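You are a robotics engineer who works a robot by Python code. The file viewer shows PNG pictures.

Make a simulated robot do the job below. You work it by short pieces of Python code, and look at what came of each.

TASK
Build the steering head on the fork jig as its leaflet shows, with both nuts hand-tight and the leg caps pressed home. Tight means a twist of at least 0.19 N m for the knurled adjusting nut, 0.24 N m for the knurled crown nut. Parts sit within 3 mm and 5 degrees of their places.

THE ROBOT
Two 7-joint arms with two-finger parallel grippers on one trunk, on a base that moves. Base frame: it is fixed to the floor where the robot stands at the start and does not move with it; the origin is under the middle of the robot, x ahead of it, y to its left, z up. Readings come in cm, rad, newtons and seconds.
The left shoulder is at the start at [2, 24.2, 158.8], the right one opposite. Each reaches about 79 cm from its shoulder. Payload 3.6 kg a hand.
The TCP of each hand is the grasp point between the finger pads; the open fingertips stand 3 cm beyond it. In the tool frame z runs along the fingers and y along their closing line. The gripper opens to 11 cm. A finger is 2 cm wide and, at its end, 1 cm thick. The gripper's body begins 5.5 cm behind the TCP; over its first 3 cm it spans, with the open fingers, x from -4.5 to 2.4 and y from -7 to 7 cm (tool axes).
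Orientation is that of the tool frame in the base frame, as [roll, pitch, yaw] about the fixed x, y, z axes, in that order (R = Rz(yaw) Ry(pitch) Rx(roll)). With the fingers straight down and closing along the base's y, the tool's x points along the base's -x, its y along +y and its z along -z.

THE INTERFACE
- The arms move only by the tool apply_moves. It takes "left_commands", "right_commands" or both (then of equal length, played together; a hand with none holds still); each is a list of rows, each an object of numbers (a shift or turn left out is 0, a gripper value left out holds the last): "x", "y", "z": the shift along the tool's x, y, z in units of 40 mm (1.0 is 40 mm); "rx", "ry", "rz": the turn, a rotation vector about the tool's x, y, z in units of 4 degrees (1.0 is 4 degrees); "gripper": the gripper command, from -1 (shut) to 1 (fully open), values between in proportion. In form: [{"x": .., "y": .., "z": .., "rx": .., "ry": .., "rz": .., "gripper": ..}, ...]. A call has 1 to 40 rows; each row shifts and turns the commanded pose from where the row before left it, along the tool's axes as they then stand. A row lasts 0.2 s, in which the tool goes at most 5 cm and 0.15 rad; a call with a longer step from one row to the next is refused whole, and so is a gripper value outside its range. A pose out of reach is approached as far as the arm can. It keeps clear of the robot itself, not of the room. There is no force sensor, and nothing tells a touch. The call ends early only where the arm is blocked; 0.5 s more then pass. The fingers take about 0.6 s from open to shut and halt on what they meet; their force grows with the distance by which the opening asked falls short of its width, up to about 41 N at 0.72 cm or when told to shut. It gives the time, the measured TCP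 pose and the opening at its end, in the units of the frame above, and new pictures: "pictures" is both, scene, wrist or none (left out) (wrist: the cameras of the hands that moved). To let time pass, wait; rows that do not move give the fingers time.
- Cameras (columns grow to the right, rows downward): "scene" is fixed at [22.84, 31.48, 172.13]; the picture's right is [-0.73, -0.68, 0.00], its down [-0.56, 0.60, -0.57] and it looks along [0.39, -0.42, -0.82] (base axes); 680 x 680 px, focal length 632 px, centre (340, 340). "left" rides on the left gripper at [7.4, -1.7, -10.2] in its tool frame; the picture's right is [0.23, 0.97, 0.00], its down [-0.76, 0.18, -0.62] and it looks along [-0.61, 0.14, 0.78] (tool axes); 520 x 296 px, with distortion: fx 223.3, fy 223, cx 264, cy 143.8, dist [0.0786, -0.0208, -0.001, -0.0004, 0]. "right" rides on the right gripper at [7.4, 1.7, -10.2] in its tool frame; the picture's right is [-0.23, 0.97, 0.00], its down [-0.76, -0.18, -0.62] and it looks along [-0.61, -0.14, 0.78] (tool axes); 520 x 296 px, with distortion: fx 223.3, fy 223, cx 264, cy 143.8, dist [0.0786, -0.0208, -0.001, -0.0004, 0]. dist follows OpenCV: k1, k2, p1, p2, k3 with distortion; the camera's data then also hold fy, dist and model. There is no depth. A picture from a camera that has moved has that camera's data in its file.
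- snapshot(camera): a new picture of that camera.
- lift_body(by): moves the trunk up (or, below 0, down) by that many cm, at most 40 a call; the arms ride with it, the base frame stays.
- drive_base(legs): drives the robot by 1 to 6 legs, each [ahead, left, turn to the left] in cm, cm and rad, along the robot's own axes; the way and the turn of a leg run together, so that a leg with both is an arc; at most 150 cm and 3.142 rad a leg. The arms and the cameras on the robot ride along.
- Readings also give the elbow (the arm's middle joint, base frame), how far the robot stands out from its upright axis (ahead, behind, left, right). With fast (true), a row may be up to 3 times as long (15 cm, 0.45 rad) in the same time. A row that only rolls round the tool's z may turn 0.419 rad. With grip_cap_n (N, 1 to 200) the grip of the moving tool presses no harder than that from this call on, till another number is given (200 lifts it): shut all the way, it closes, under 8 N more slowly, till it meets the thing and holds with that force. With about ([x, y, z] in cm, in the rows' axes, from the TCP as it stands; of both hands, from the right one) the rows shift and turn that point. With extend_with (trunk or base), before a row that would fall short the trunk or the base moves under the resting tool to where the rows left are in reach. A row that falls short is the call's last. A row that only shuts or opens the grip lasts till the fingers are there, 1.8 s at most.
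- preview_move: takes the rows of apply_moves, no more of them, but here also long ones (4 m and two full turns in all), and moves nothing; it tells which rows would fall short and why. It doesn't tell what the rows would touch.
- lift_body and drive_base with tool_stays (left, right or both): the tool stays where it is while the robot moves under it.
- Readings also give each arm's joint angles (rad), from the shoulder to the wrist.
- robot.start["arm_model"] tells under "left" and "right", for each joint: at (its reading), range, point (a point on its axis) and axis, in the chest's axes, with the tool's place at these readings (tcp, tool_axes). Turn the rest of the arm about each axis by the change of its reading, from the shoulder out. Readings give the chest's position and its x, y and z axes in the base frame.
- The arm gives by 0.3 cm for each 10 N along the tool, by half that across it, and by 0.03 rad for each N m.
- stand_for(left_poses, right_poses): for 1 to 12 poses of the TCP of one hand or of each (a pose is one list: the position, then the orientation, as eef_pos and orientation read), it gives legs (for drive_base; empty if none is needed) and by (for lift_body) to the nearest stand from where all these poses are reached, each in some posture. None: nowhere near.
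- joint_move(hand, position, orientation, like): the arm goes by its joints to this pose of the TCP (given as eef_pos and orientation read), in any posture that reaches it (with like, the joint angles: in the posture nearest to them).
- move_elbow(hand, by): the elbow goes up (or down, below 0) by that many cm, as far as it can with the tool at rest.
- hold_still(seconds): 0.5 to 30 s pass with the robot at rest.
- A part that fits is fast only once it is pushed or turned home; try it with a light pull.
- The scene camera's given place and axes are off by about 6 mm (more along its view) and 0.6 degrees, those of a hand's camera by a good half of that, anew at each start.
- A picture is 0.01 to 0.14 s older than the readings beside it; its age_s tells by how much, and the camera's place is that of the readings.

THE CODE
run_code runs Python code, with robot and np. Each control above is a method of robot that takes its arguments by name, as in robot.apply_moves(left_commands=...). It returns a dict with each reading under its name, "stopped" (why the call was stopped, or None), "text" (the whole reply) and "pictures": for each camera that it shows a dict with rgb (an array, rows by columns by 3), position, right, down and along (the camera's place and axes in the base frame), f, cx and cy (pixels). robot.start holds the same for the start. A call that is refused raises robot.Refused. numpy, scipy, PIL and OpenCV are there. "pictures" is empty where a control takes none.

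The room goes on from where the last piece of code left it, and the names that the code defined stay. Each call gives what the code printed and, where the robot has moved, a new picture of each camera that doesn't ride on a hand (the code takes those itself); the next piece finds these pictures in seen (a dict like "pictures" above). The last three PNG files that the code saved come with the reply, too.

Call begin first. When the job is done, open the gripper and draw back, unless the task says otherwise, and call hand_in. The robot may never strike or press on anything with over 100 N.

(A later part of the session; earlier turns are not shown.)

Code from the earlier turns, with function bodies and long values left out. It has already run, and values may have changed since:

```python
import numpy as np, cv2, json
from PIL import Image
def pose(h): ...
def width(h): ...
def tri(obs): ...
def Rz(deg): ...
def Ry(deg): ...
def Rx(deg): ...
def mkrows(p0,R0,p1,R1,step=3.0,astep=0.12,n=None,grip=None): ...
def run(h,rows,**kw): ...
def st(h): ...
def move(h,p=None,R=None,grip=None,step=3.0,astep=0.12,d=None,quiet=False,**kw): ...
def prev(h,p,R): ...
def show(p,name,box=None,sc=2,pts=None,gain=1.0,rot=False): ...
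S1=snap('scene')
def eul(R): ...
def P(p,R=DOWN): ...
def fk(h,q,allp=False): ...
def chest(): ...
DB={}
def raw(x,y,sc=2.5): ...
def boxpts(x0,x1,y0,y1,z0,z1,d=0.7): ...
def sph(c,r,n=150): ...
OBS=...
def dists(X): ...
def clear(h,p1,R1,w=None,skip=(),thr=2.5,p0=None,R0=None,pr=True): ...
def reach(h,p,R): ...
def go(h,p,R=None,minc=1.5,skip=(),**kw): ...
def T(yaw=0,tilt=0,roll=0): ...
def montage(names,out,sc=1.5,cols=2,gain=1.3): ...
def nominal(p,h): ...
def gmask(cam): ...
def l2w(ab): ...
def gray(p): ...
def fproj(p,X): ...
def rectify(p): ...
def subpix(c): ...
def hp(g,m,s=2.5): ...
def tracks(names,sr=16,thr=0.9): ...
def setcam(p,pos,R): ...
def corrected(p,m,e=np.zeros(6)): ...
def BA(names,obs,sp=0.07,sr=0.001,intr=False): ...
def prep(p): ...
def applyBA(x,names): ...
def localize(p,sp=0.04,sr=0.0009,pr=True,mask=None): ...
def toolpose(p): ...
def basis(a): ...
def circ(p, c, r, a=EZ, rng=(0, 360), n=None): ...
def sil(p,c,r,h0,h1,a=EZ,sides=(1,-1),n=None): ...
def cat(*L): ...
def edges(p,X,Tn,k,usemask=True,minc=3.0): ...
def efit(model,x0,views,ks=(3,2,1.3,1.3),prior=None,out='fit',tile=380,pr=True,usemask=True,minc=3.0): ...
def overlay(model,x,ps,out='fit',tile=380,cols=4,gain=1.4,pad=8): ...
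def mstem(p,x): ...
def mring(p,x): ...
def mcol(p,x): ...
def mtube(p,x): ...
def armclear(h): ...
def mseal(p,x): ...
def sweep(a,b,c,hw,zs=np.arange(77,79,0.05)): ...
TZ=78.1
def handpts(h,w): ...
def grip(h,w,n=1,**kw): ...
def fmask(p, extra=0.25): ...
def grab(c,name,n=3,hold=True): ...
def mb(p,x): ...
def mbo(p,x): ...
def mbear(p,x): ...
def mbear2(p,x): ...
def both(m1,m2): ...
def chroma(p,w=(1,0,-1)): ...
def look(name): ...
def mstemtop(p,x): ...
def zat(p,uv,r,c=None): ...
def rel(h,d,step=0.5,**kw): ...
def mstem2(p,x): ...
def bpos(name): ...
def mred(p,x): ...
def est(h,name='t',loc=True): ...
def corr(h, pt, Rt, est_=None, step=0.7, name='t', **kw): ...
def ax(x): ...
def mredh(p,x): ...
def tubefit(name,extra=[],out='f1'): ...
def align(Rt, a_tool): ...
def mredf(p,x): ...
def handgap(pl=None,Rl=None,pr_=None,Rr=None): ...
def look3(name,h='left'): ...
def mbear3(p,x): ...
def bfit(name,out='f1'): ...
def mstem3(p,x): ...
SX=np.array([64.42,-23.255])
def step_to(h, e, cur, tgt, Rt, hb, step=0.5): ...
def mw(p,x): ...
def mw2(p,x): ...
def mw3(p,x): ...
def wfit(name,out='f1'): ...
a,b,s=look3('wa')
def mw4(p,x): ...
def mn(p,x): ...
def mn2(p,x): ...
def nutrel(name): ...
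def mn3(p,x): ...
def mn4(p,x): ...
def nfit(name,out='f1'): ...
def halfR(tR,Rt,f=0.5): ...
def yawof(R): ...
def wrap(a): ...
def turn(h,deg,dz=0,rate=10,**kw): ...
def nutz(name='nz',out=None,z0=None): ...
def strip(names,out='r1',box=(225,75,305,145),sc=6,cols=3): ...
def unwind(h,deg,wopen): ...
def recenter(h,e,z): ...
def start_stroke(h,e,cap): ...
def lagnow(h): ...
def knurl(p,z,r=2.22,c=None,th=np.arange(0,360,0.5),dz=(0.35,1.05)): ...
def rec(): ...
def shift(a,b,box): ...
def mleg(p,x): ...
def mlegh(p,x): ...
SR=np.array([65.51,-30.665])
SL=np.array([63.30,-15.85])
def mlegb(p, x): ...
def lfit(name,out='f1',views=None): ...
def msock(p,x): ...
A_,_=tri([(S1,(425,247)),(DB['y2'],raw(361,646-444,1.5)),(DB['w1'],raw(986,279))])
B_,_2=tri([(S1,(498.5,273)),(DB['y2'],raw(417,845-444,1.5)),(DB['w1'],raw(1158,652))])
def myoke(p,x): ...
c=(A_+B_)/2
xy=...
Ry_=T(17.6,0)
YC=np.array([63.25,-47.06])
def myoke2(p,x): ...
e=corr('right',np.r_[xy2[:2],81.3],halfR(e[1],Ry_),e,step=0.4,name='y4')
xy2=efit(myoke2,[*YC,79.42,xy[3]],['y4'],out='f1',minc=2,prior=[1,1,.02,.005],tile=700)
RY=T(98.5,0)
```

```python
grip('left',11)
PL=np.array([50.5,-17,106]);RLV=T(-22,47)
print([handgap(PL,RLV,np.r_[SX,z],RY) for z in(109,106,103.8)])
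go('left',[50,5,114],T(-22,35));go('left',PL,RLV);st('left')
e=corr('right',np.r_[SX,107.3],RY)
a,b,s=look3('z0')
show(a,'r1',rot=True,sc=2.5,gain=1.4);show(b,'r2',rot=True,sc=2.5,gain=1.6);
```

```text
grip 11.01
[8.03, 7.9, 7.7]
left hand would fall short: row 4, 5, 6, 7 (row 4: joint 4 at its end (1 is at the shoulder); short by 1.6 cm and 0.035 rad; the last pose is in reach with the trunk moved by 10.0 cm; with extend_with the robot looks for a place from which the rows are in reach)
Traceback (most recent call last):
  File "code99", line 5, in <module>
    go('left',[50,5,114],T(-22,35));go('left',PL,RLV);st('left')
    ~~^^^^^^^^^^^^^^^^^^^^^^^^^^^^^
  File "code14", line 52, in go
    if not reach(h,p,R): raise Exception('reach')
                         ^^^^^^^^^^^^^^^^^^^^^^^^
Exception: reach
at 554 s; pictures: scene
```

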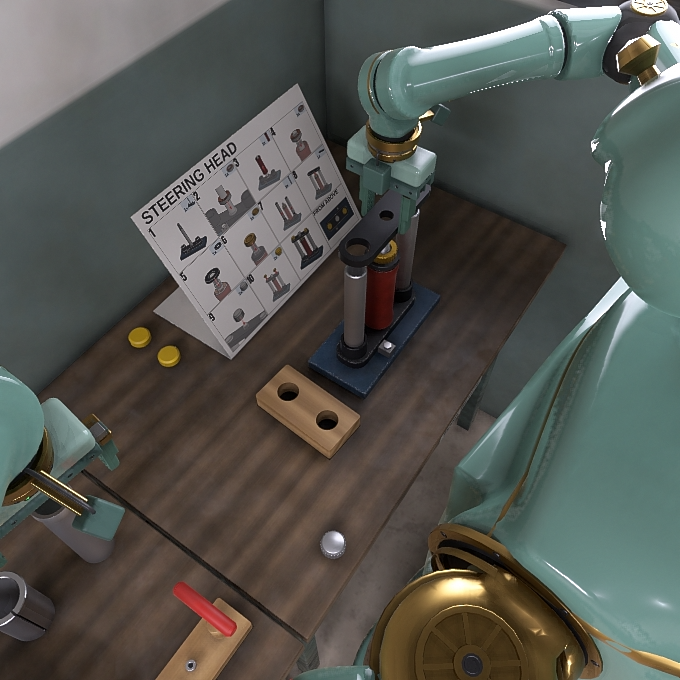

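```python
go('left',[56,12,107],T(-25,35))
go('left',[51,-4,105],T(-25,45))
PL=np.array([51,-16.5,106]);RLV=T(-25,47)
go('left',PL,RLV);st('left')
e=corr('right',np.r_[SX,107.3],RY)
a,b,s=look3('z0')
show(a,'r1',rot=True,sc=2.5,gain=1.4);show(b,'r2',rot=True,sc=2.5,gain=1.6);
```

```text
left at [ 55.75  11.82 106.94] err [-0.25 -0.18 -0.06] rot err [-0.32 -0.3   0.04] w 11.01
left hand would fall short: row 4 (row 4: the arm would meet the robot's body; short by 2.5 cm and 0.017 rad; the last pose is in reach with the trunk moved by 10.0 cm; with extend_with the robot looks for a place from which the rows are in reach)
Traceback (most recent call last):
  File "code100", line 3, in <module>
    go('left',[51,-4,105],T(-25,45))
    ~~^^^^^^^^^^^^^^^^^^^^^^^^^^^^^^
  File "code14", line 52, in go
    if not reach(h,p,R): raise Exception('reach')
                         ^^^^^^^^^^^^^^^^^^^^^^^^
Exception: reach
at 556 s; pictures: scene
```

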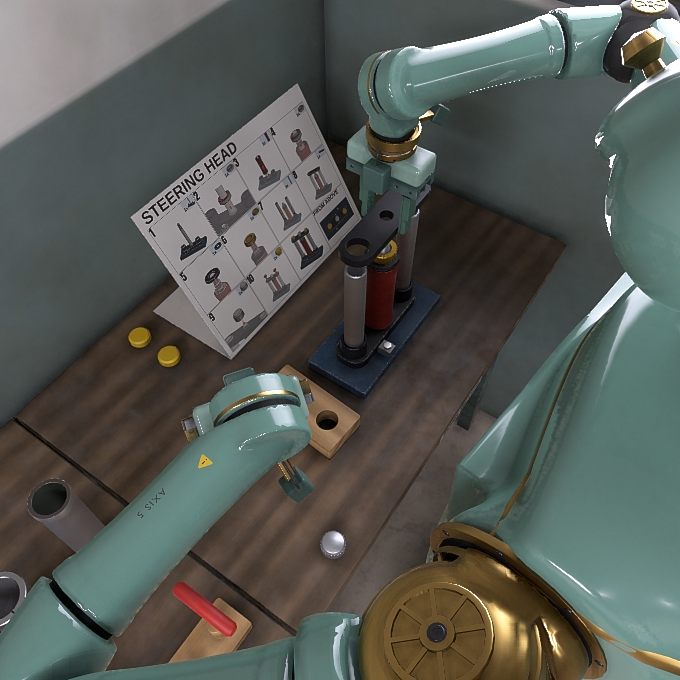

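```python
PL=np.array([53,-11.5,105.5]);RLV=T(-48,47)
print([handgap(PL,RLV,np.r_[SX,z],RY) for z in(109,106,103.8)])
go('left',[55,2,107],T(-48,42))
go('left',PL,RLV);st('left')
e=corr('right',np.r_[SX,107.3],RY)
a,b,s=look3('z0')
show(a,'r1',rot=True,sc=2.5,gain=1.4);show(b,'r2',rot=True,sc=2.5,gain=1.6);
```

```text
[9.91, 9.72, 8.28]
left at [ 55.15   2.   107.08] err [0.15 0.   0.08] rot err [ 0.15 -0.07 -0.02] w 11.01
left at [ 53.11 -11.33 105.44] err [ 0.11  0.17 -0.06] rot err [ 0.16  0.11 -0.08] w 11.01
left p [ 53.11 -11.33 105.44] z [ 0.487 -0.542 -0.684] y [0.744 0.668 0.   ] w 11.01 q [1.108, 0.246, -1.541, 2.131, 0.845, -1.538, 1.471] el [48.17, 27.28, 114.81] chest [20.02, -1.98, 130.47] t 558.7
right est [ 64.52  -23.327 107.33 ] err [ 0.1   -0.072  0.03 ] rot [-0.11  0.13 -0.04] w 5.19
at 561 s; pictures: scene, r1.png, r2.png
```

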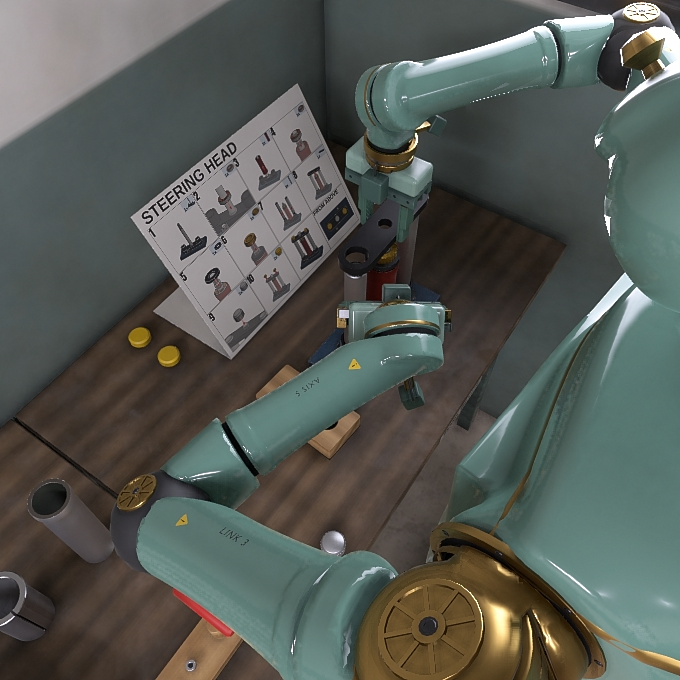

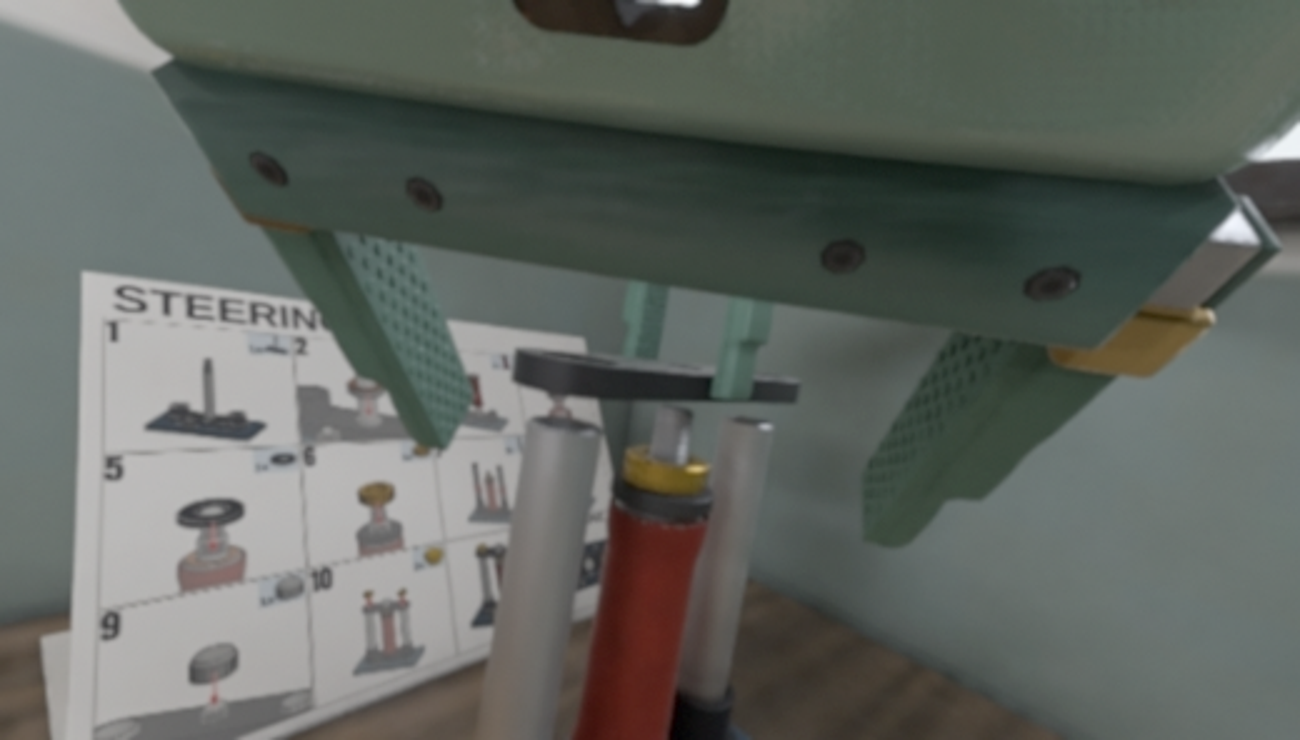

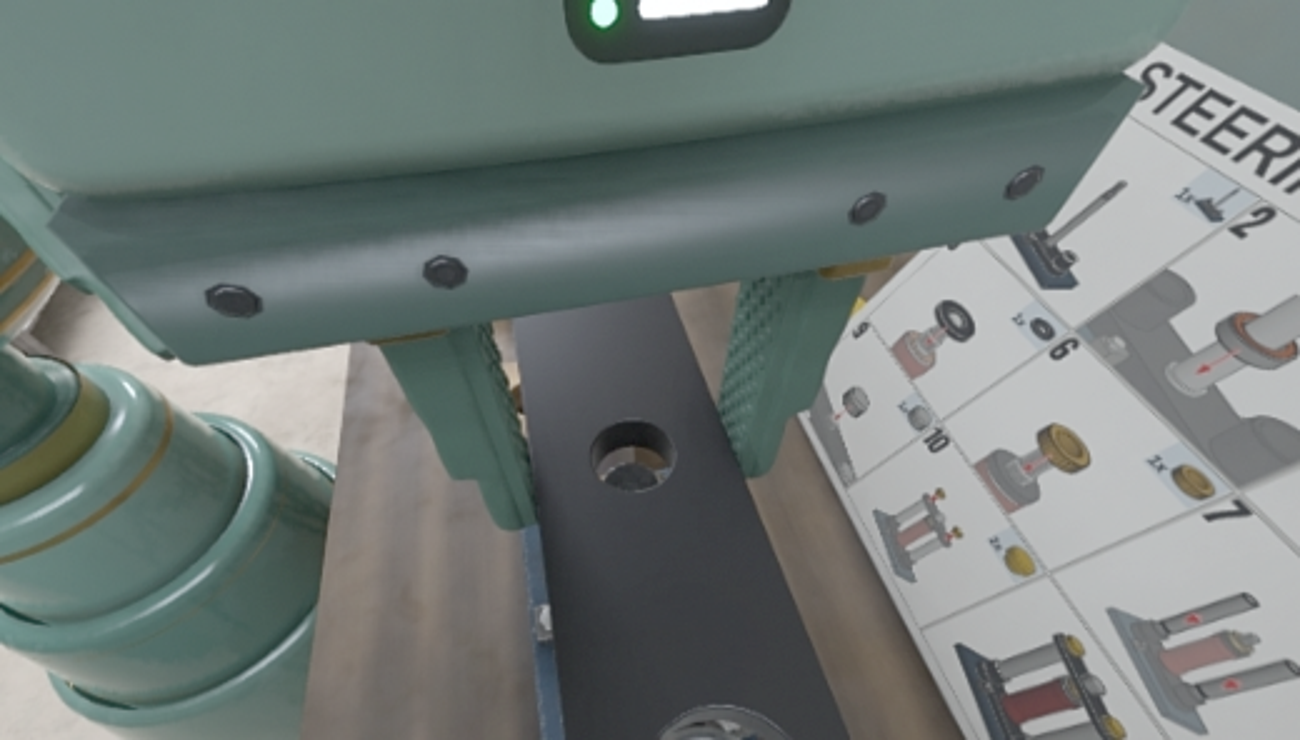

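```python
def line(a,b,n): 
    s=np.linspace(0,1,n)[:,None];d=(b-a)/np.linalg.norm(b-a);return a+(b-a)*s,np.tile(d,(n,1))
def yframe(x): return Rz(x[3])@Ry(x[4])@Rx(x[5])
def myoke3(p,x):
    c=np.array(x[:3]);R=yframe(x);u,v,n=R.T;hw=x[6] if len(x)>6 else YHW;th=x[7] if len(x)>7 else YTH
    if p['cam']=='right':
        return cat(circ(p,c,1.05,n),circ(p,c-7.5*u,1.70,n),line(c-6*u+v*(hw-.03),c-1.8*u+v*(hw-.03),14),line(c-6*u-v*(hw-.03),c-1.8*u-v*(hw-.03),14),line(c+2*u+v*(hw-.03),c+5*u+v*(hw-.03),8),line(c+2*u-v*(hw-.03),c+5*u-v*(hw-.03),8))
    if p['cam']=='scene':
        return cat(circ(p,c,1.04,n),circ(p,c+7.5*u,1.69,n),line(c+2*u-v*(hw-.03),c+7.5*u-v*(hw-.03),14))
    return cat(sil(p,c+7.5*u,hw,-1.2,-.2,n,sides=(-1,),n=8),sil(p,c-7.5*u,hw,-1.2,-.2,n,sides=(1,),n=8),line(c-7*u+v*hw-n*th,c-2*u+v*hw-n*th,10),line(c+2*u+v*hw-n*th,c+7.5*u+v*hw-n*th,12),circ(p,c+7.5*u-n*th,hw-.02,n,rng=(-75,30)))
tp,tR=toolpose(b)
x=efit(myoke3,np.r_[tp+tR@[0.07,0.06,1.93],98.5,0,0,2.6,1.4],[a,b,s],out='f1',tile=640,minc=2,ks=(3,2,1.3,1.3));print(tR.T@(x[:3]-tp),yawof(tR))
def mtop(p,x): return cat(circ(p,np.array(x[:3]),1.62,rng=(100,260)),sil(p,np.array(x[:3]),1.655,-6,-.5,n=12))
vs=['q8','q8s','q9','p8','p8s']
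print(efit(mtop,[*SR,102.43],['p8','q9','q8',a,grab('scene','t',hold=False)],out='f2',ks=(1.5,1.3)),efit(mtop,[*SL,102.43],['q8','q9',a,'q8s'],out='f3',ks=(1.5,1.3)))
```

```text
fit [ 64.481 -23.428 105.415  98.573   0.189   1.052   2.616   1.348] sd [0.004 0.005 0.008 0.048 0.075 0.309 0.005 0.016] res [(52, 0.15), (100, 0.15), (116, 0.17)]
[0.091 0.044 1.916] 98.44622451263287
fit [ 65.512 -30.652 102.402] sd [0.005 0.005 0.01 ] res [(44, 0.18), (30, 0.13), (21, 0.11), (43, 0.31), (44, 0.42)]
fit [ 63.339 -15.8   102.436] sd [0.006 0.005 0.009] res [(44, 0.14), (28, 0.12), (45, 0.23), (40, 0.26)]
[ 65.512 -30.652 102.402] [ 63.339 -15.8   102.436]
at 561 s; pictures: f1.png, f2.png, f3.png
```

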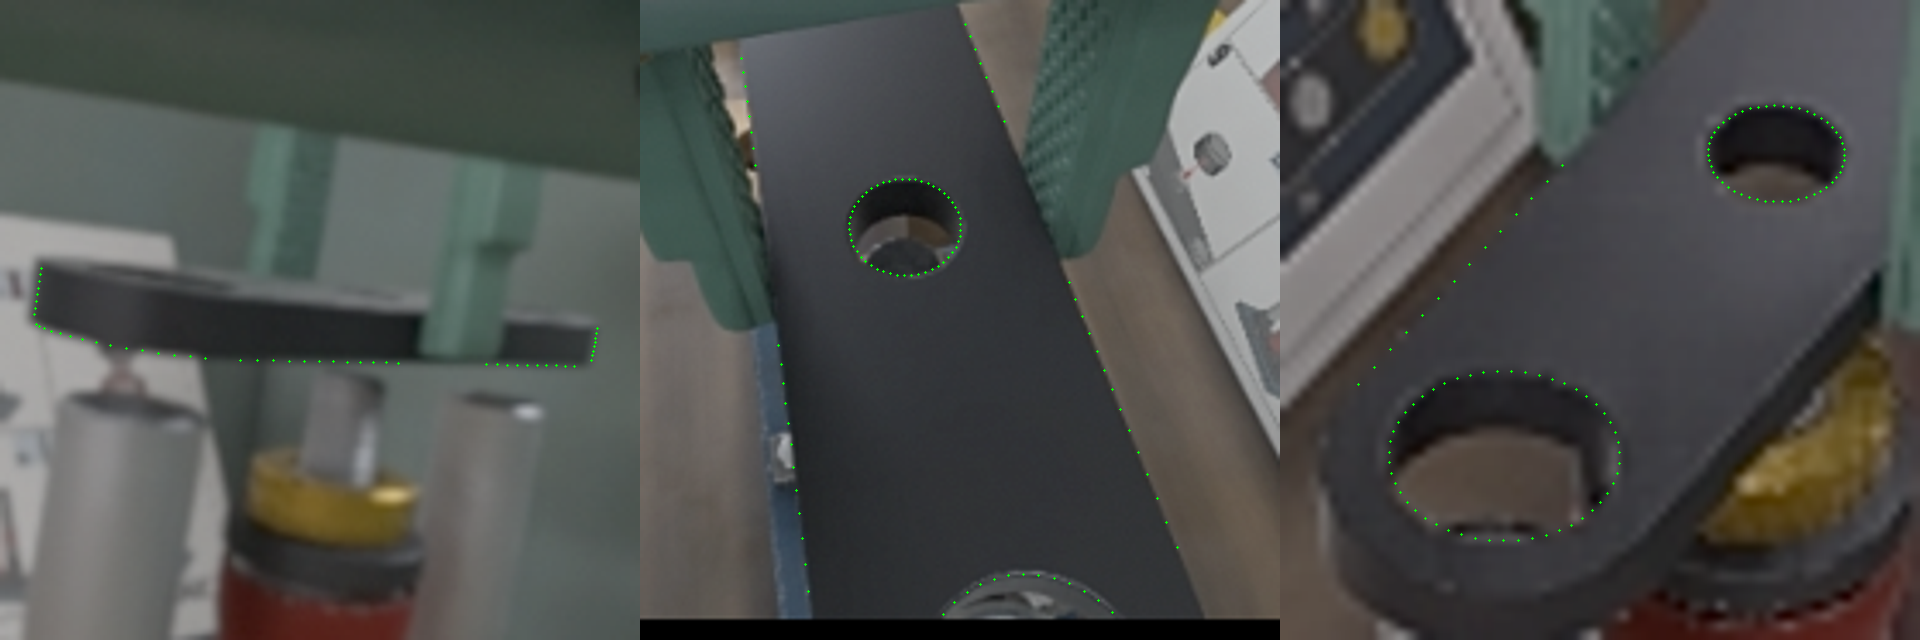

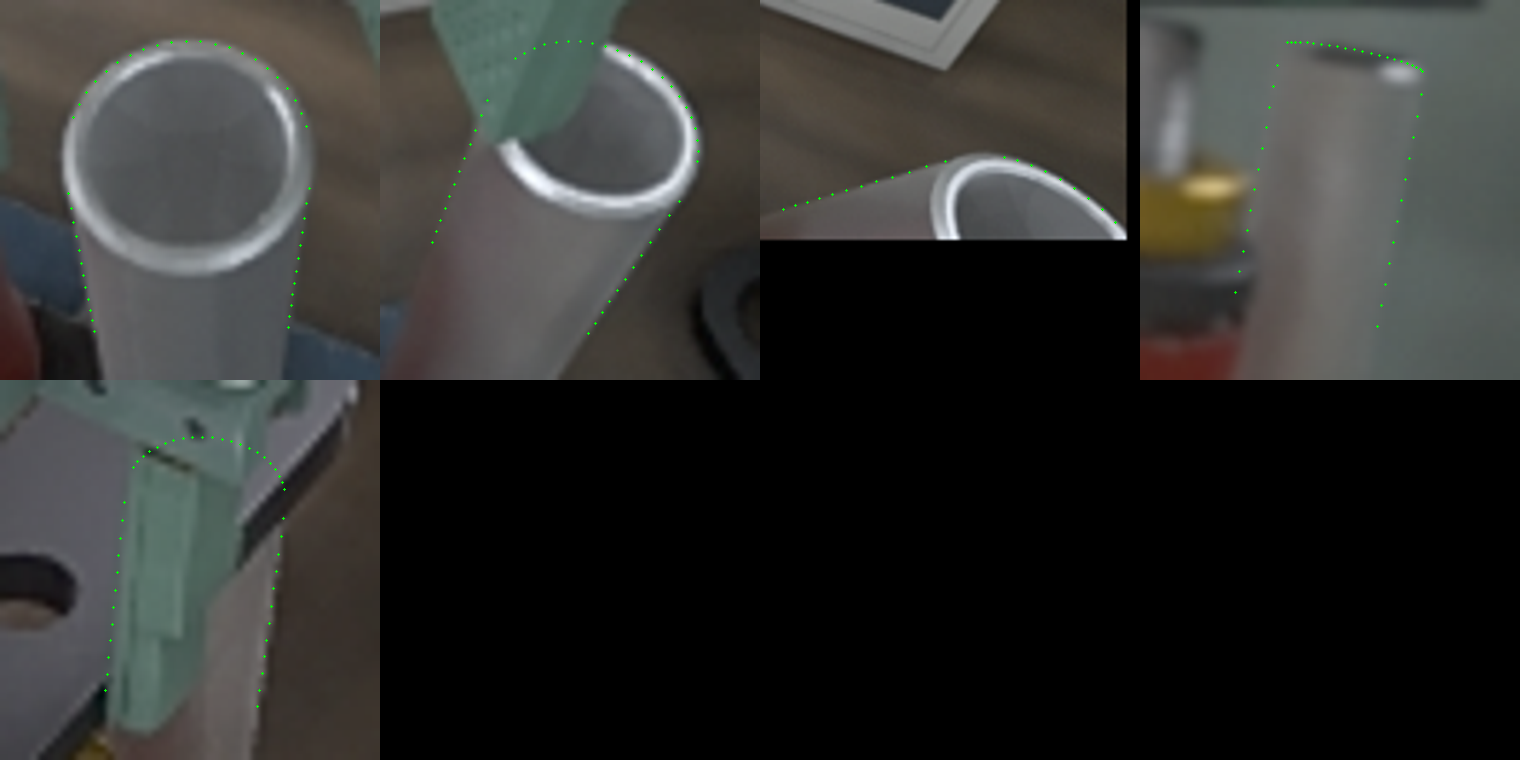

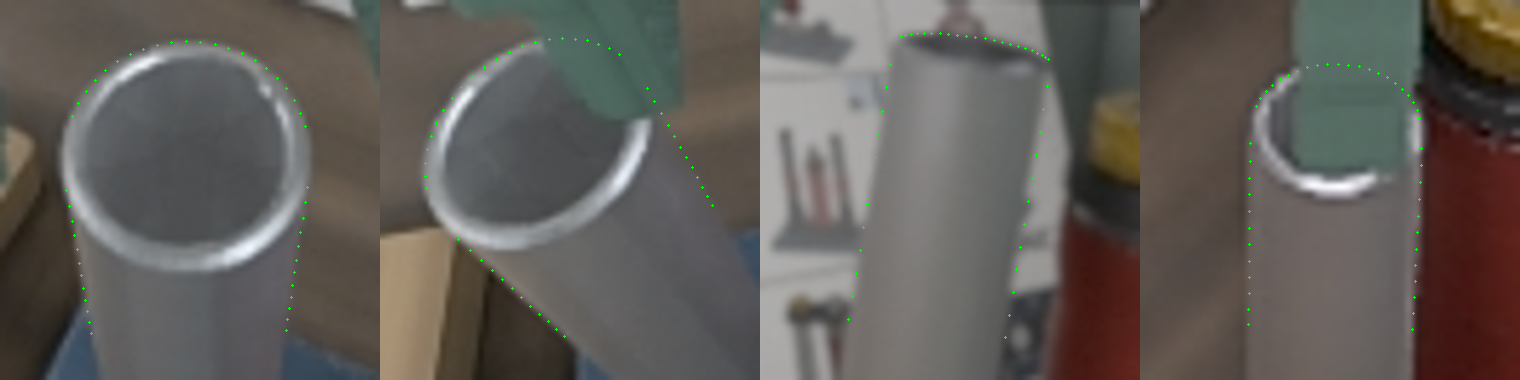

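```python
YHW=2.616;YTH=1.37;HY=np.array([0.09,0.045,1.915]);YT=np.array([64.42,-23.24]);YY=98.35
def yfit(name,out='f1'):
    a,b,s=look3(name);tp,tR=toolpose(b);c0=tp+tR@HY
    x=efit(myoke3,np.r_[c0,yawof(tR)+0.1,0,0],[a,b,s],out=out,tile=560,minc=2,ks=(2,1.3,1.3),prior=[1,1,1,5,5,.3],pr=False)
    print('pred',c0,'yaw %.2f'%yawof(tR),'fit',x,'off',x[:2]-YT,'w',width('right'));return x,(tp,tR)
def ystep(x,e,z,g=0.8,step=0.2):
    tp,tR=e;d=np.r_[(YT-x[:2])*g,z-x[2]]
    run('right',mkrows(tp,tR,tp+d,Rz((YY-x[3])*g*0.7)@tR,step,0.05))
ystep(x,(tp,tR),105.0,1.0);x,e=yfit('z1',None)
ystep(x,e,104.65,0.7);x,e=yfit('z2')
```

```text
pred [ 64.39  -23.206 104.98 ] yaw 98.44 fit [ 64.39  -23.211 104.983  98.605   0.247   1.185] off [-0.03   0.029] w 5.19
pred [ 64.499 -23.236 104.636] yaw 98.47 fit [ 64.504 -23.24  104.646  98.622   0.102   1.477] off [0.084 0.   ] w 5.19
at 564 s; pictures: scene, f1.png
```

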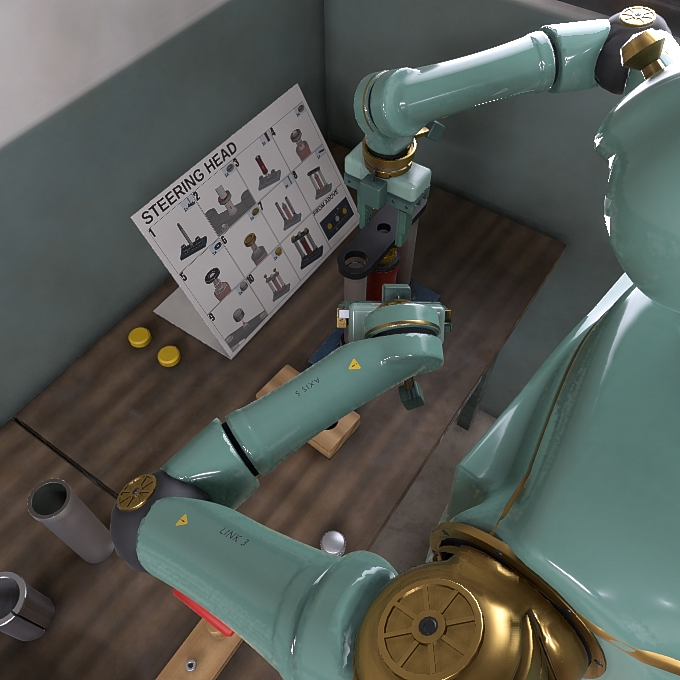

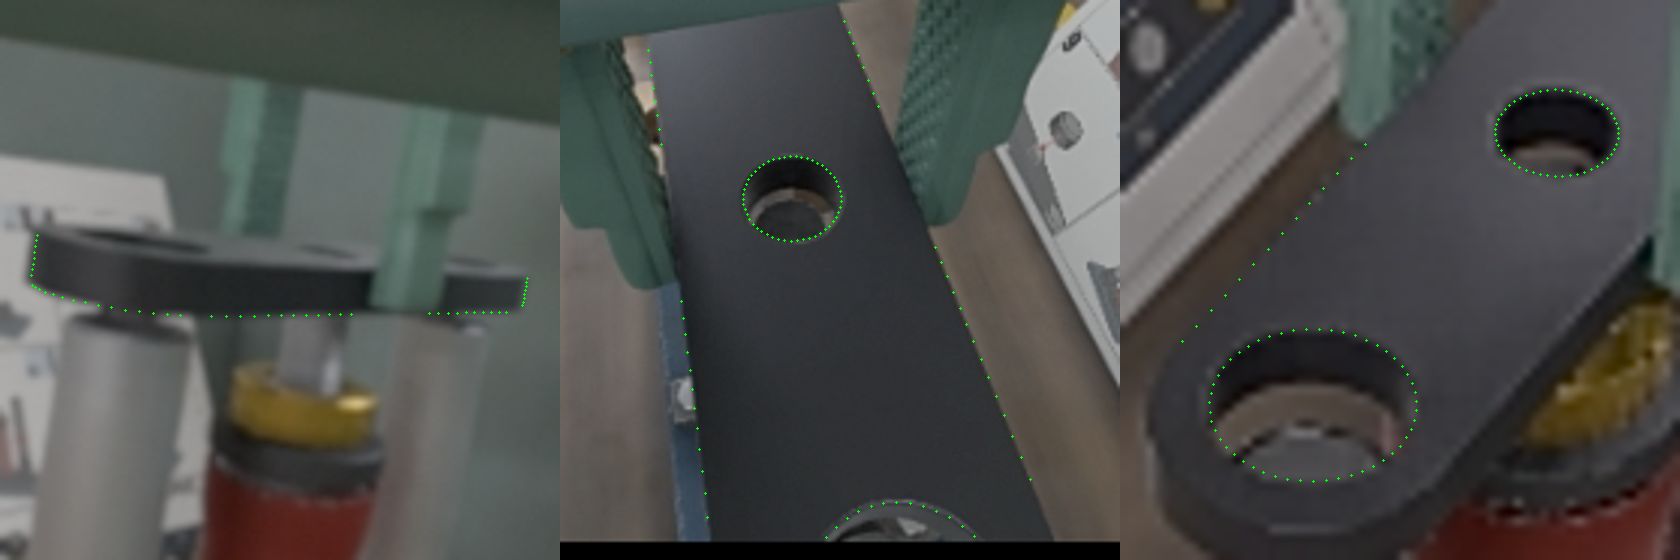

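```python
zc=x[2]
for k,dz in enumerate([0.4,0.35,0.35,0.4,0.5]):
    tp,tR=e;d=np.r_[(YT-x[:2])*0.6,-dz]
    run('right',mkrows(tp,tR,tp+d,Rz((YY-x[3])*(0.4 if k<2 else 0))@tR,0.15,0.05))
    x,e=yfit('z3');zc-=dz;print('lag',x[2]-zc)
    if x[2]-zc>0.25 or abs(x[4])>1.5: break
```

```text
pred [ 64.387 -23.251 104.232] yaw 97.89 fit [ 64.385 -23.253 104.243  98.076   0.078   1.199] off [-0.035 -0.013] w 5.19
lag -0.003277117052462586
pred [ 64.46  -23.245 103.821] yaw 97.92 fit [ 64.46  -23.257 103.839  98.097   0.171   1.28 ] off [ 0.04  -0.017] w 5.19
lag -0.057192577767779085
pred [ 64.389 -23.21  103.526] yaw 97.89 fit [ 64.39  -23.227 103.548  98.049   0.384   1.194] off [-0.03   0.013] w 5.19
lag 0.002071772687173734
pred [ 64.407 -23.216 103.058] yaw 97.91 fit [ 64.424 -23.239 103.039  98.028   0.353   1.607] off [0.004 0.001] w 5.19
lag -0.10644568723505188
pred [ 64.407 -23.203 102.541] yaw 97.94 fit [ 64.411 -23.204 102.551  98.085   0.27    1.545] off [-0.009  0.036] w 5.19
lag -0.09506791376826129
at 572 s; pictures: scene, f1.png
```

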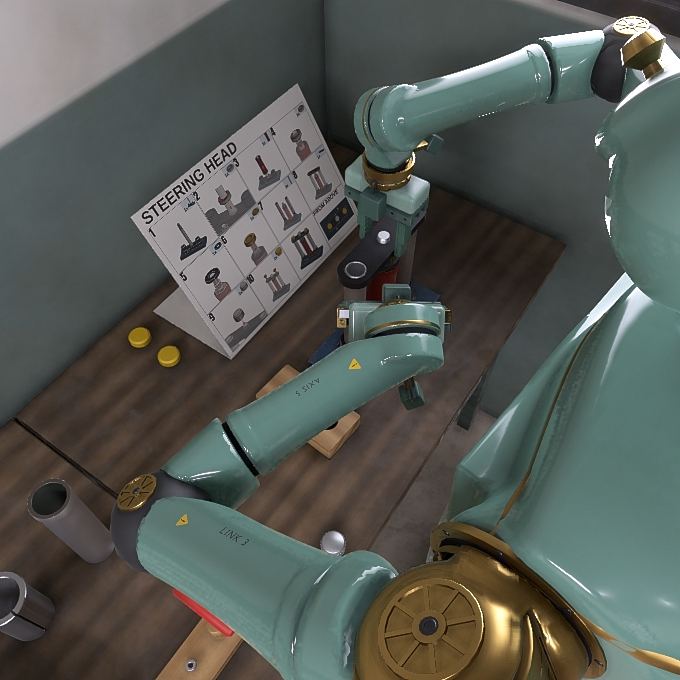

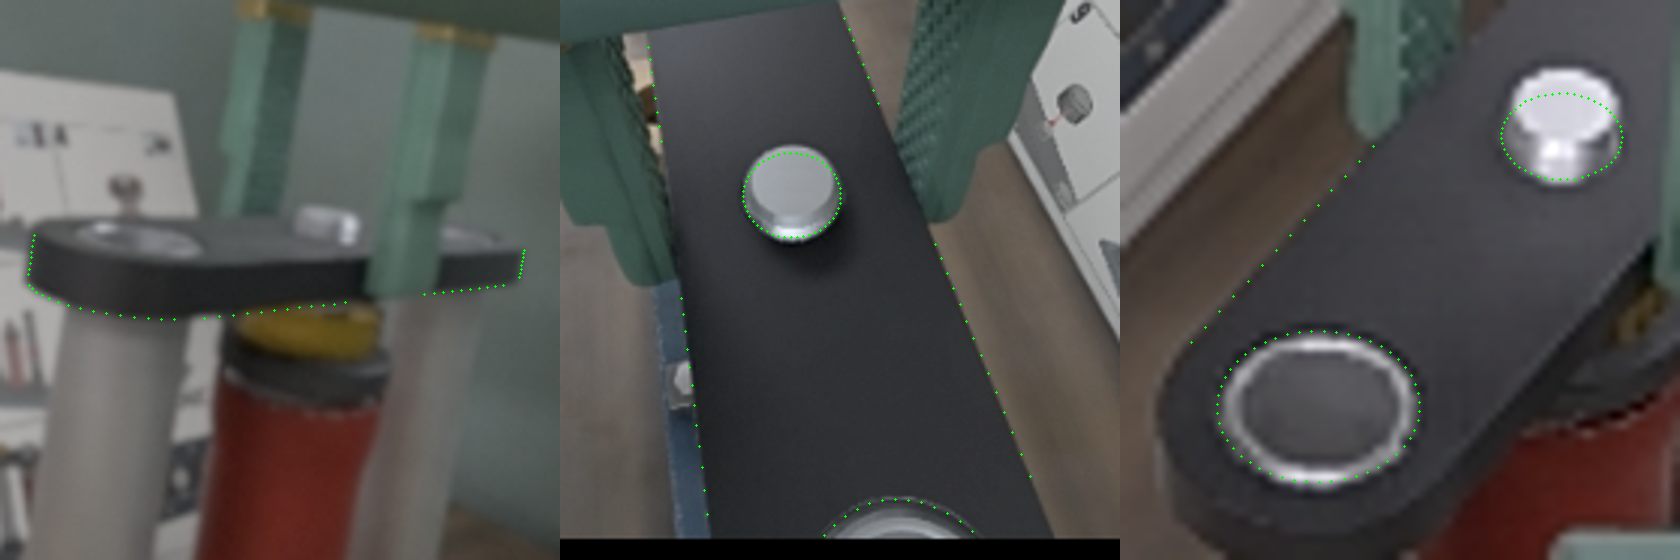

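```python
zc=e[0][2]
for k in range(5):
    rel('right',[0,0,-0.3],0.15);x,e=yfit('z4');zc-=0.3;lag=e[0][2]-zc;print('lag',lag)
    if lag>0.4: break
```

```text
right moved [-0.04  0.1  -0.32] asked [ 0.   0.  -0.3] now [ 64.4  -23.05 104.17] drot [-0.11 -0.02 -0.06] w 5.19
pred [ 64.401 -23.193 102.341] yaw 97.89 fit [ 64.403 -23.193 102.359  98.      0.247   1.138] off [-0.017  0.047] w 5.19
lag 0.10048275667571716
right moved [ 0.08 -0.06 -0.18] asked [ 0.   0.  -0.3] now [ 64.48 -23.11 103.99] drot [0. 0. 0.] w 5.19
pred [ 64.402 -23.192 102.044] yaw 97.89 fit [ 64.409 -23.192 102.034  97.962   0.367   1.085] off [-0.011  0.048] w 5.19
lag 0.10335542341054804
right moved [-0.04 -0.02 -0.05] asked [ 0.   0.  -0.3] now [ 64.44 -23.13 103.92] drot [ 0.08 -0.16  0.  ] w 5.19
pred [ 64.428 -23.219 101.975] yaw 97.94 fit [ 64.435 -23.232 101.959  98.025   0.341   0.812] off [0.015 0.008] w 5.19
lag 0.33490885007296356
right moved [0. 0. 0.] asked [ 0.   0.  -0.3] now [ 64.44 -23.13 103.92] drot [-0.08 -0.25  0.12] w 5.19
pred [ 64.405 -23.219 101.973] yaw 97.94 fit [ 64.413 -23.222 101.969  98.071   0.063   1.074] off [-0.007  0.018] w 5.19
lag 0.6332741632742369
at 576 s; pictures: scene, f1.png
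```

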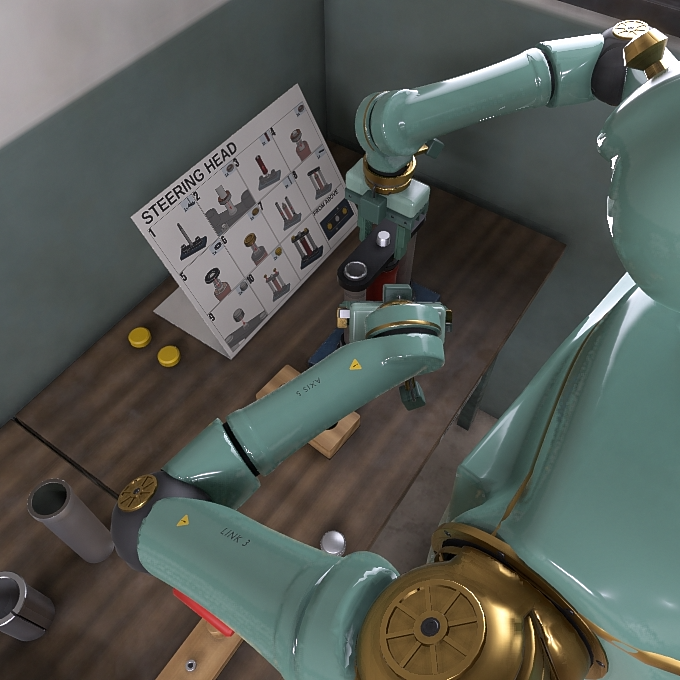

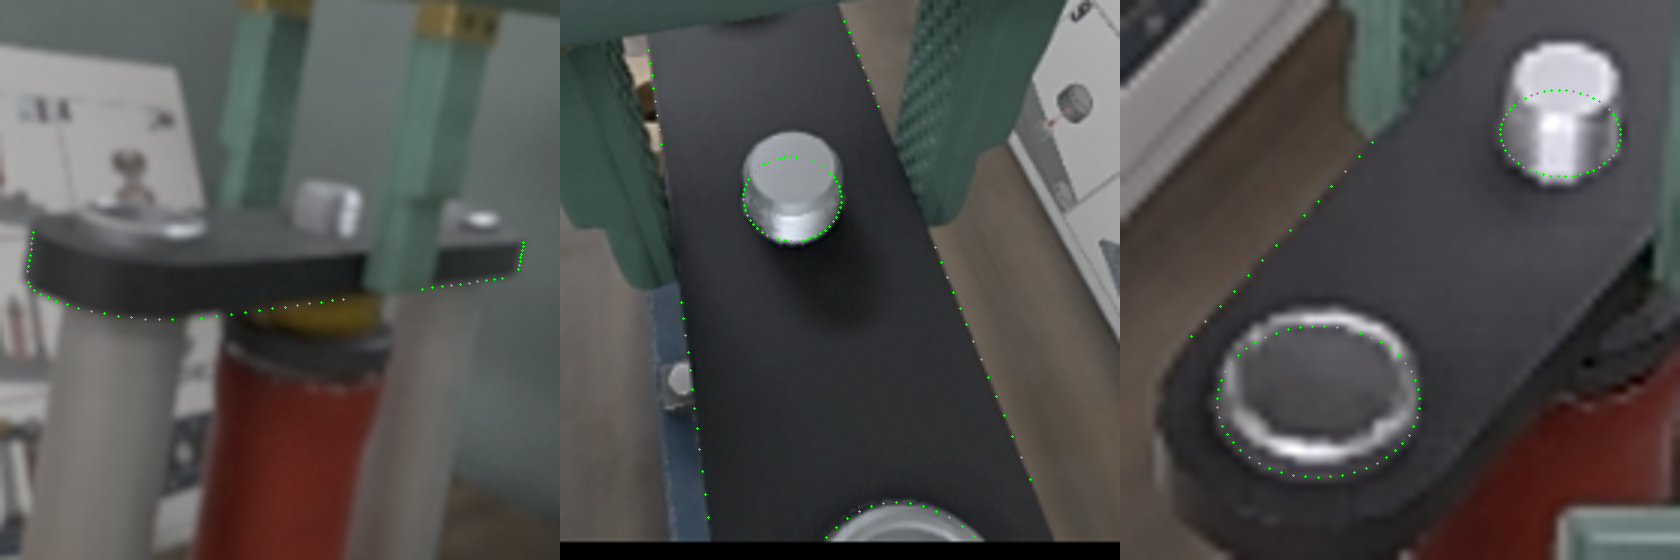

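```python
rel('right',[0,0,lag-0.15],0.2);grip('right',7.0);rel('right',[0,0,6],1.0)
OBS['yokeL']=('c',*SL,2.65,102.5);OBS['yokeR']=('c',*SR,2.65,102.5);OBS['yokeC']=('c',*SX,4,102)
go('right',[58,-38,114],T(50,20))
go('left',[55,5,107],T(-40,30))
grip('left',6.5)
RL=T(-20,0);CN=np.array([43.5,10.27])
del OBS['crown'];OBS['block']=('c',56.5,-3.2,5.5,81)
go('left',np.r_[CN,98],RL);p=grab('left','cn0')
go('left',np.r_[CN,86],RL);p=grab('left','cn1');st('left');armclear('left')
show(p,'r1',rot=True,sc=2.5,gain=1.2);
```

```text
right moved [0.01 0.   0.02] asked [0.    0.    0.483] now [ 64.45 -23.13 103.93] drot [-0.02  0.12 -0.11] w 5.19
grip 6.98
right moved [0.03 0.13 5.95] asked [0 0 6] now [ 64.45 -22.91 109.75] drot [0. 0. 0.] w 6.98
right at [ 58.19 -38.18 114.03] err [ 0.19 -0.18  0.03] rot err [-0.05 -0.14  0.17] w 6.98
left at [ 55.09   5.05 106.77] err [ 0.09  0.05 -0.23] rot err [ 0.08  0.05 -0.01] w 11.01
grip 6.51
left at [43.31 10.26 98.18] err [-0.19 -0.01  0.18] rot err [ 0.01 -0.07  0.31] w 6.51
left at [43.4  10.34 85.79] err [-0.1   0.07 -0.21] rot err [ 0.03 -0.01 -0.03] w 6.51
left p [43.4  10.35 85.82] z [-0.    -0.001 -1.   ] y [ 0.341  0.94  -0.001] w 6.51 q [0.944, 0.618, -1.77, 2.073, 1.264, -1.637, 1.733] el [42.1, 38.19, 112.74] chest [19.8, -2.0, 130.38] t 590.1
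arm left {}
at 590 s; pictures: scene, r1.png
```

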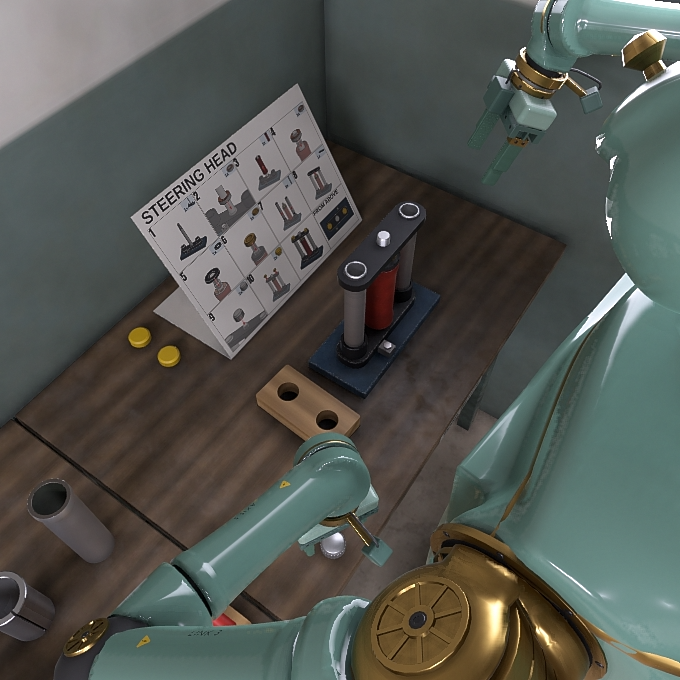

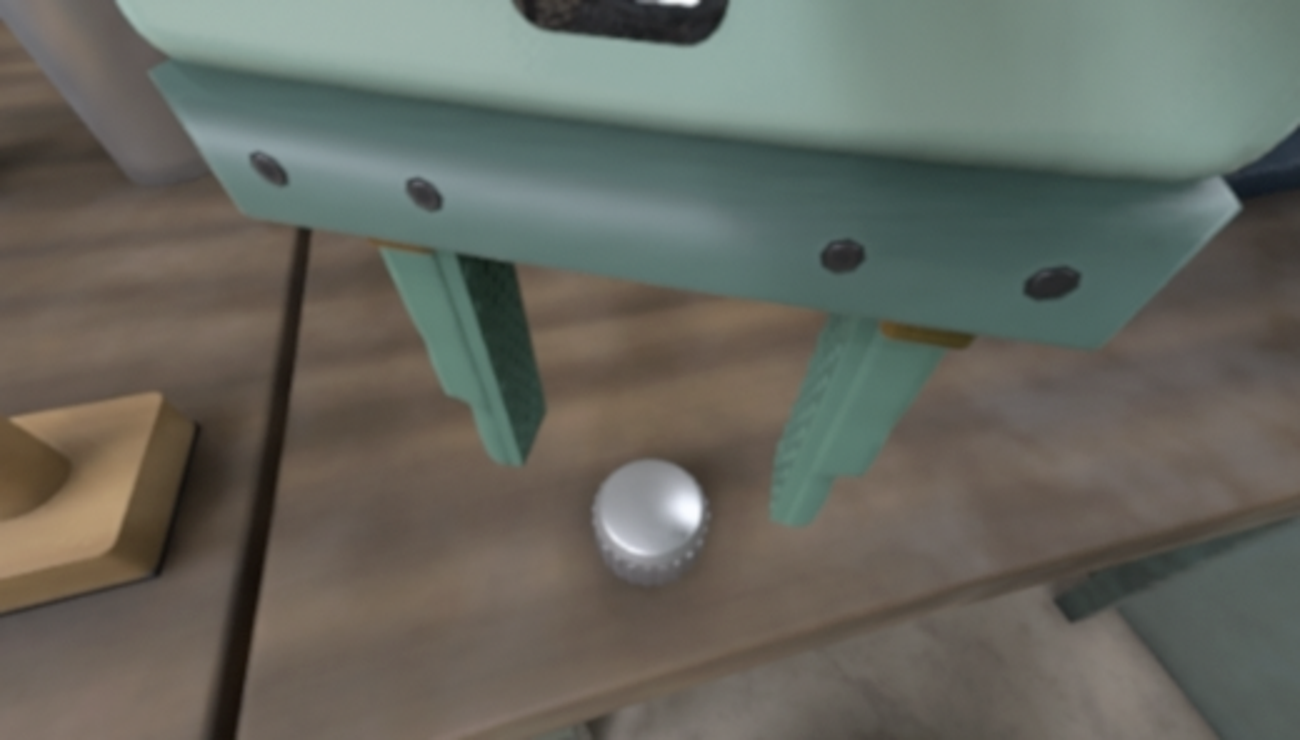

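```python
import inspect
p=grab('left','cn2');localize(p);print(toolpose(p),pose('left'))
show(p,'r1',None,2.5,None,1.2,True)
```

```text
loc: too few 0
(array([43.371, 10.38 , 85.832]), array([[-0.94,  0.34,  0.  ],
       [ 0.34,  0.94, -0.  ],
       [-0.  , -0.  , -1.  ]])) (array([43.4 , 10.36, 85.82]), array([[-0.94 ,  0.341, -0.   ],
       [ 0.341,  0.94 , -0.001],
       [ 0.   , -0.001, -1.   ]]))
at 591 s; pictures: scene, r1.png
```

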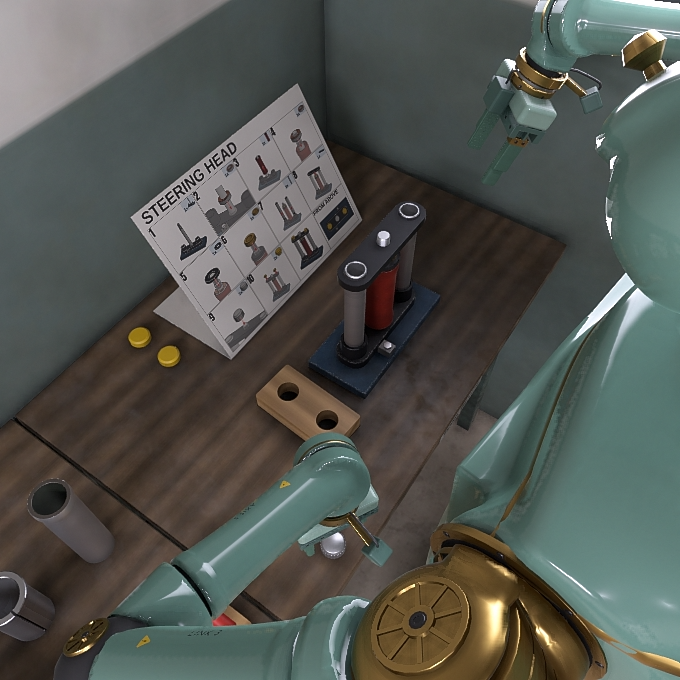

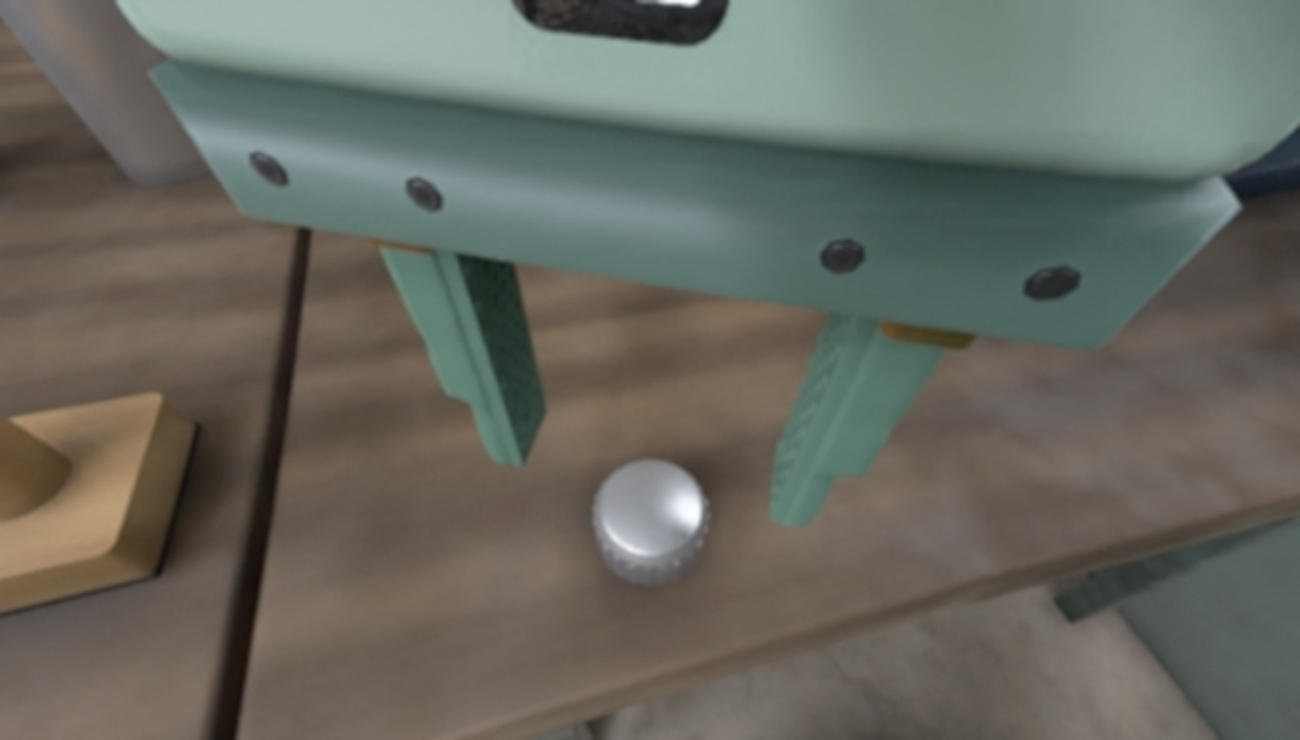

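```python
def mcn(p,x):
    c=np.array([x[0],x[1],TZ])
    return cat(circ(p,c+[0,0,0.05],x[2],rng=(-70,70)),circ(p,c+[0,0,x[3]],x[4],rng=(110,250)),sil(p,c,x[2],0.2,x[3]-0.4,n=5))
print(TZ)
x=efit(mcn,[43.5,10.27,1.8,2.0,1.65],['cn0','cn1','cn2','S1'],out='r1',prior=[1,1,.3,.5,.3])
a=show(DB['cn2'],None,(225,55,295,120),10,None,1.2,True);b=show(DB['S1'],None,(312,524,352,564),16.25,None,1.0)
Image.fromarray(np.hstack([a,b])).save('r2.png')
print(DB['cn0']['position'],DB['cn1']['position'])
```

```text
78.1
fit [43.509 10.332  1.848  1.722  1.702] sd [0.013 0.006 0.009 0.038 0.017] res [(41, 0.38), (47, 0.22), (49, 0.22), (50, 0.17)]
[ 35.633  11.571 108.824] [35.66  11.704 96.369]
at 591 s; pictures: r1.png, r2.png
```

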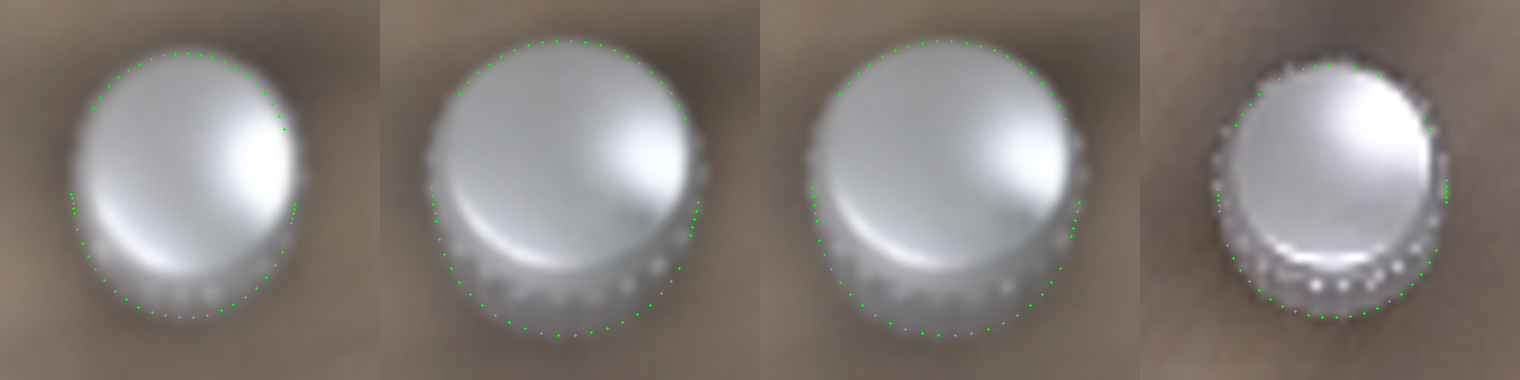

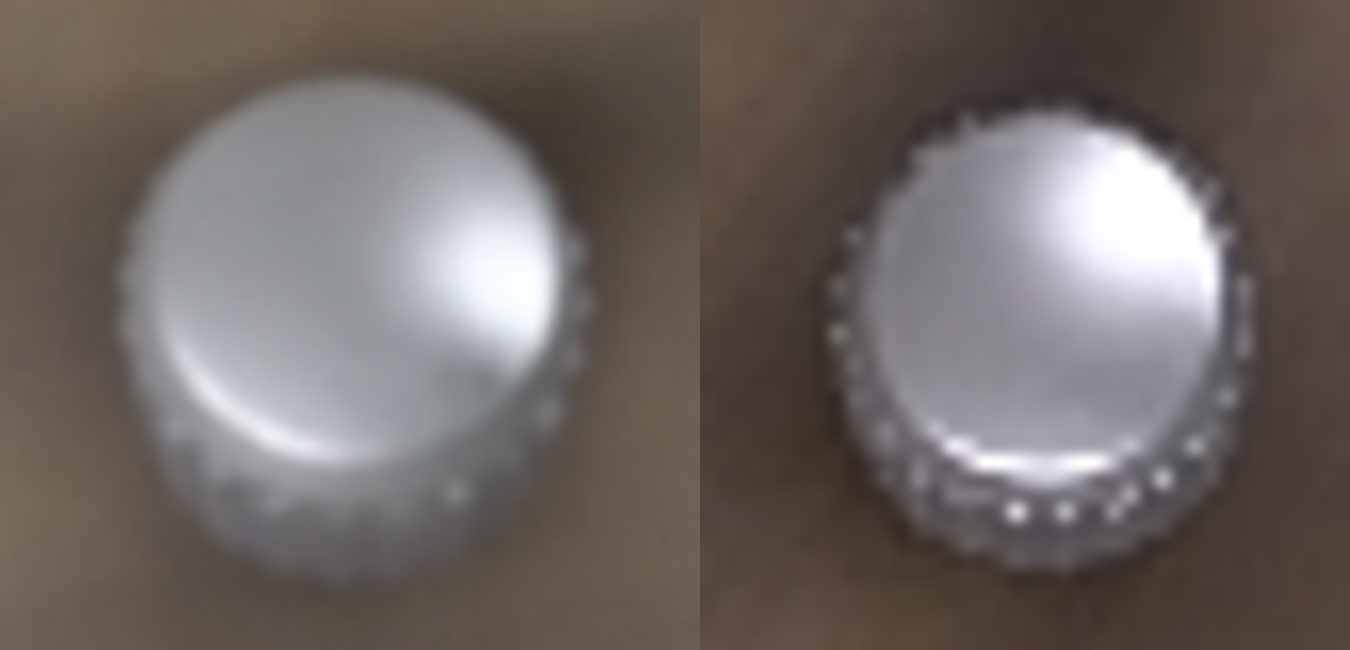

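```python
RL=T(-20,0)
go('left',[43.5,10.33,83.3],RL,minc=0.5,step=1.0)
p=grab('left','cn3');e=toolpose(p);print(e[0],np.degrees(e[1][:2,2]))
x=efit(mcn,x,['cn1','cn2','cn3'],out='r1',prior=[1,1,.3,.5,.3])
print('in tool',e[1].T@(np.r_[x[:2],TZ]-e[0]))
show(p,'r2',None,2.5,None,1.2,True)
```

```text
NEAR {('fing', 'table'): 2.2}
left at [43.53 10.32 83.3 ] err [ 0.03 -0.01  0.  ] rot err [ 0.09 -0.03  0.08] w 6.51
[43.612 10.264 83.388] [-0.047 -0.04 ]
fit [43.46  10.336  1.838  1.845  1.679] sd [0.016 0.006 0.012 0.07  0.031] res [(47, 0.18), (49, 0.18), (33, 0.89)]
in tool [0.164 0.02  5.288]
at 592 s; pictures: scene, r1.png, r2.png
```

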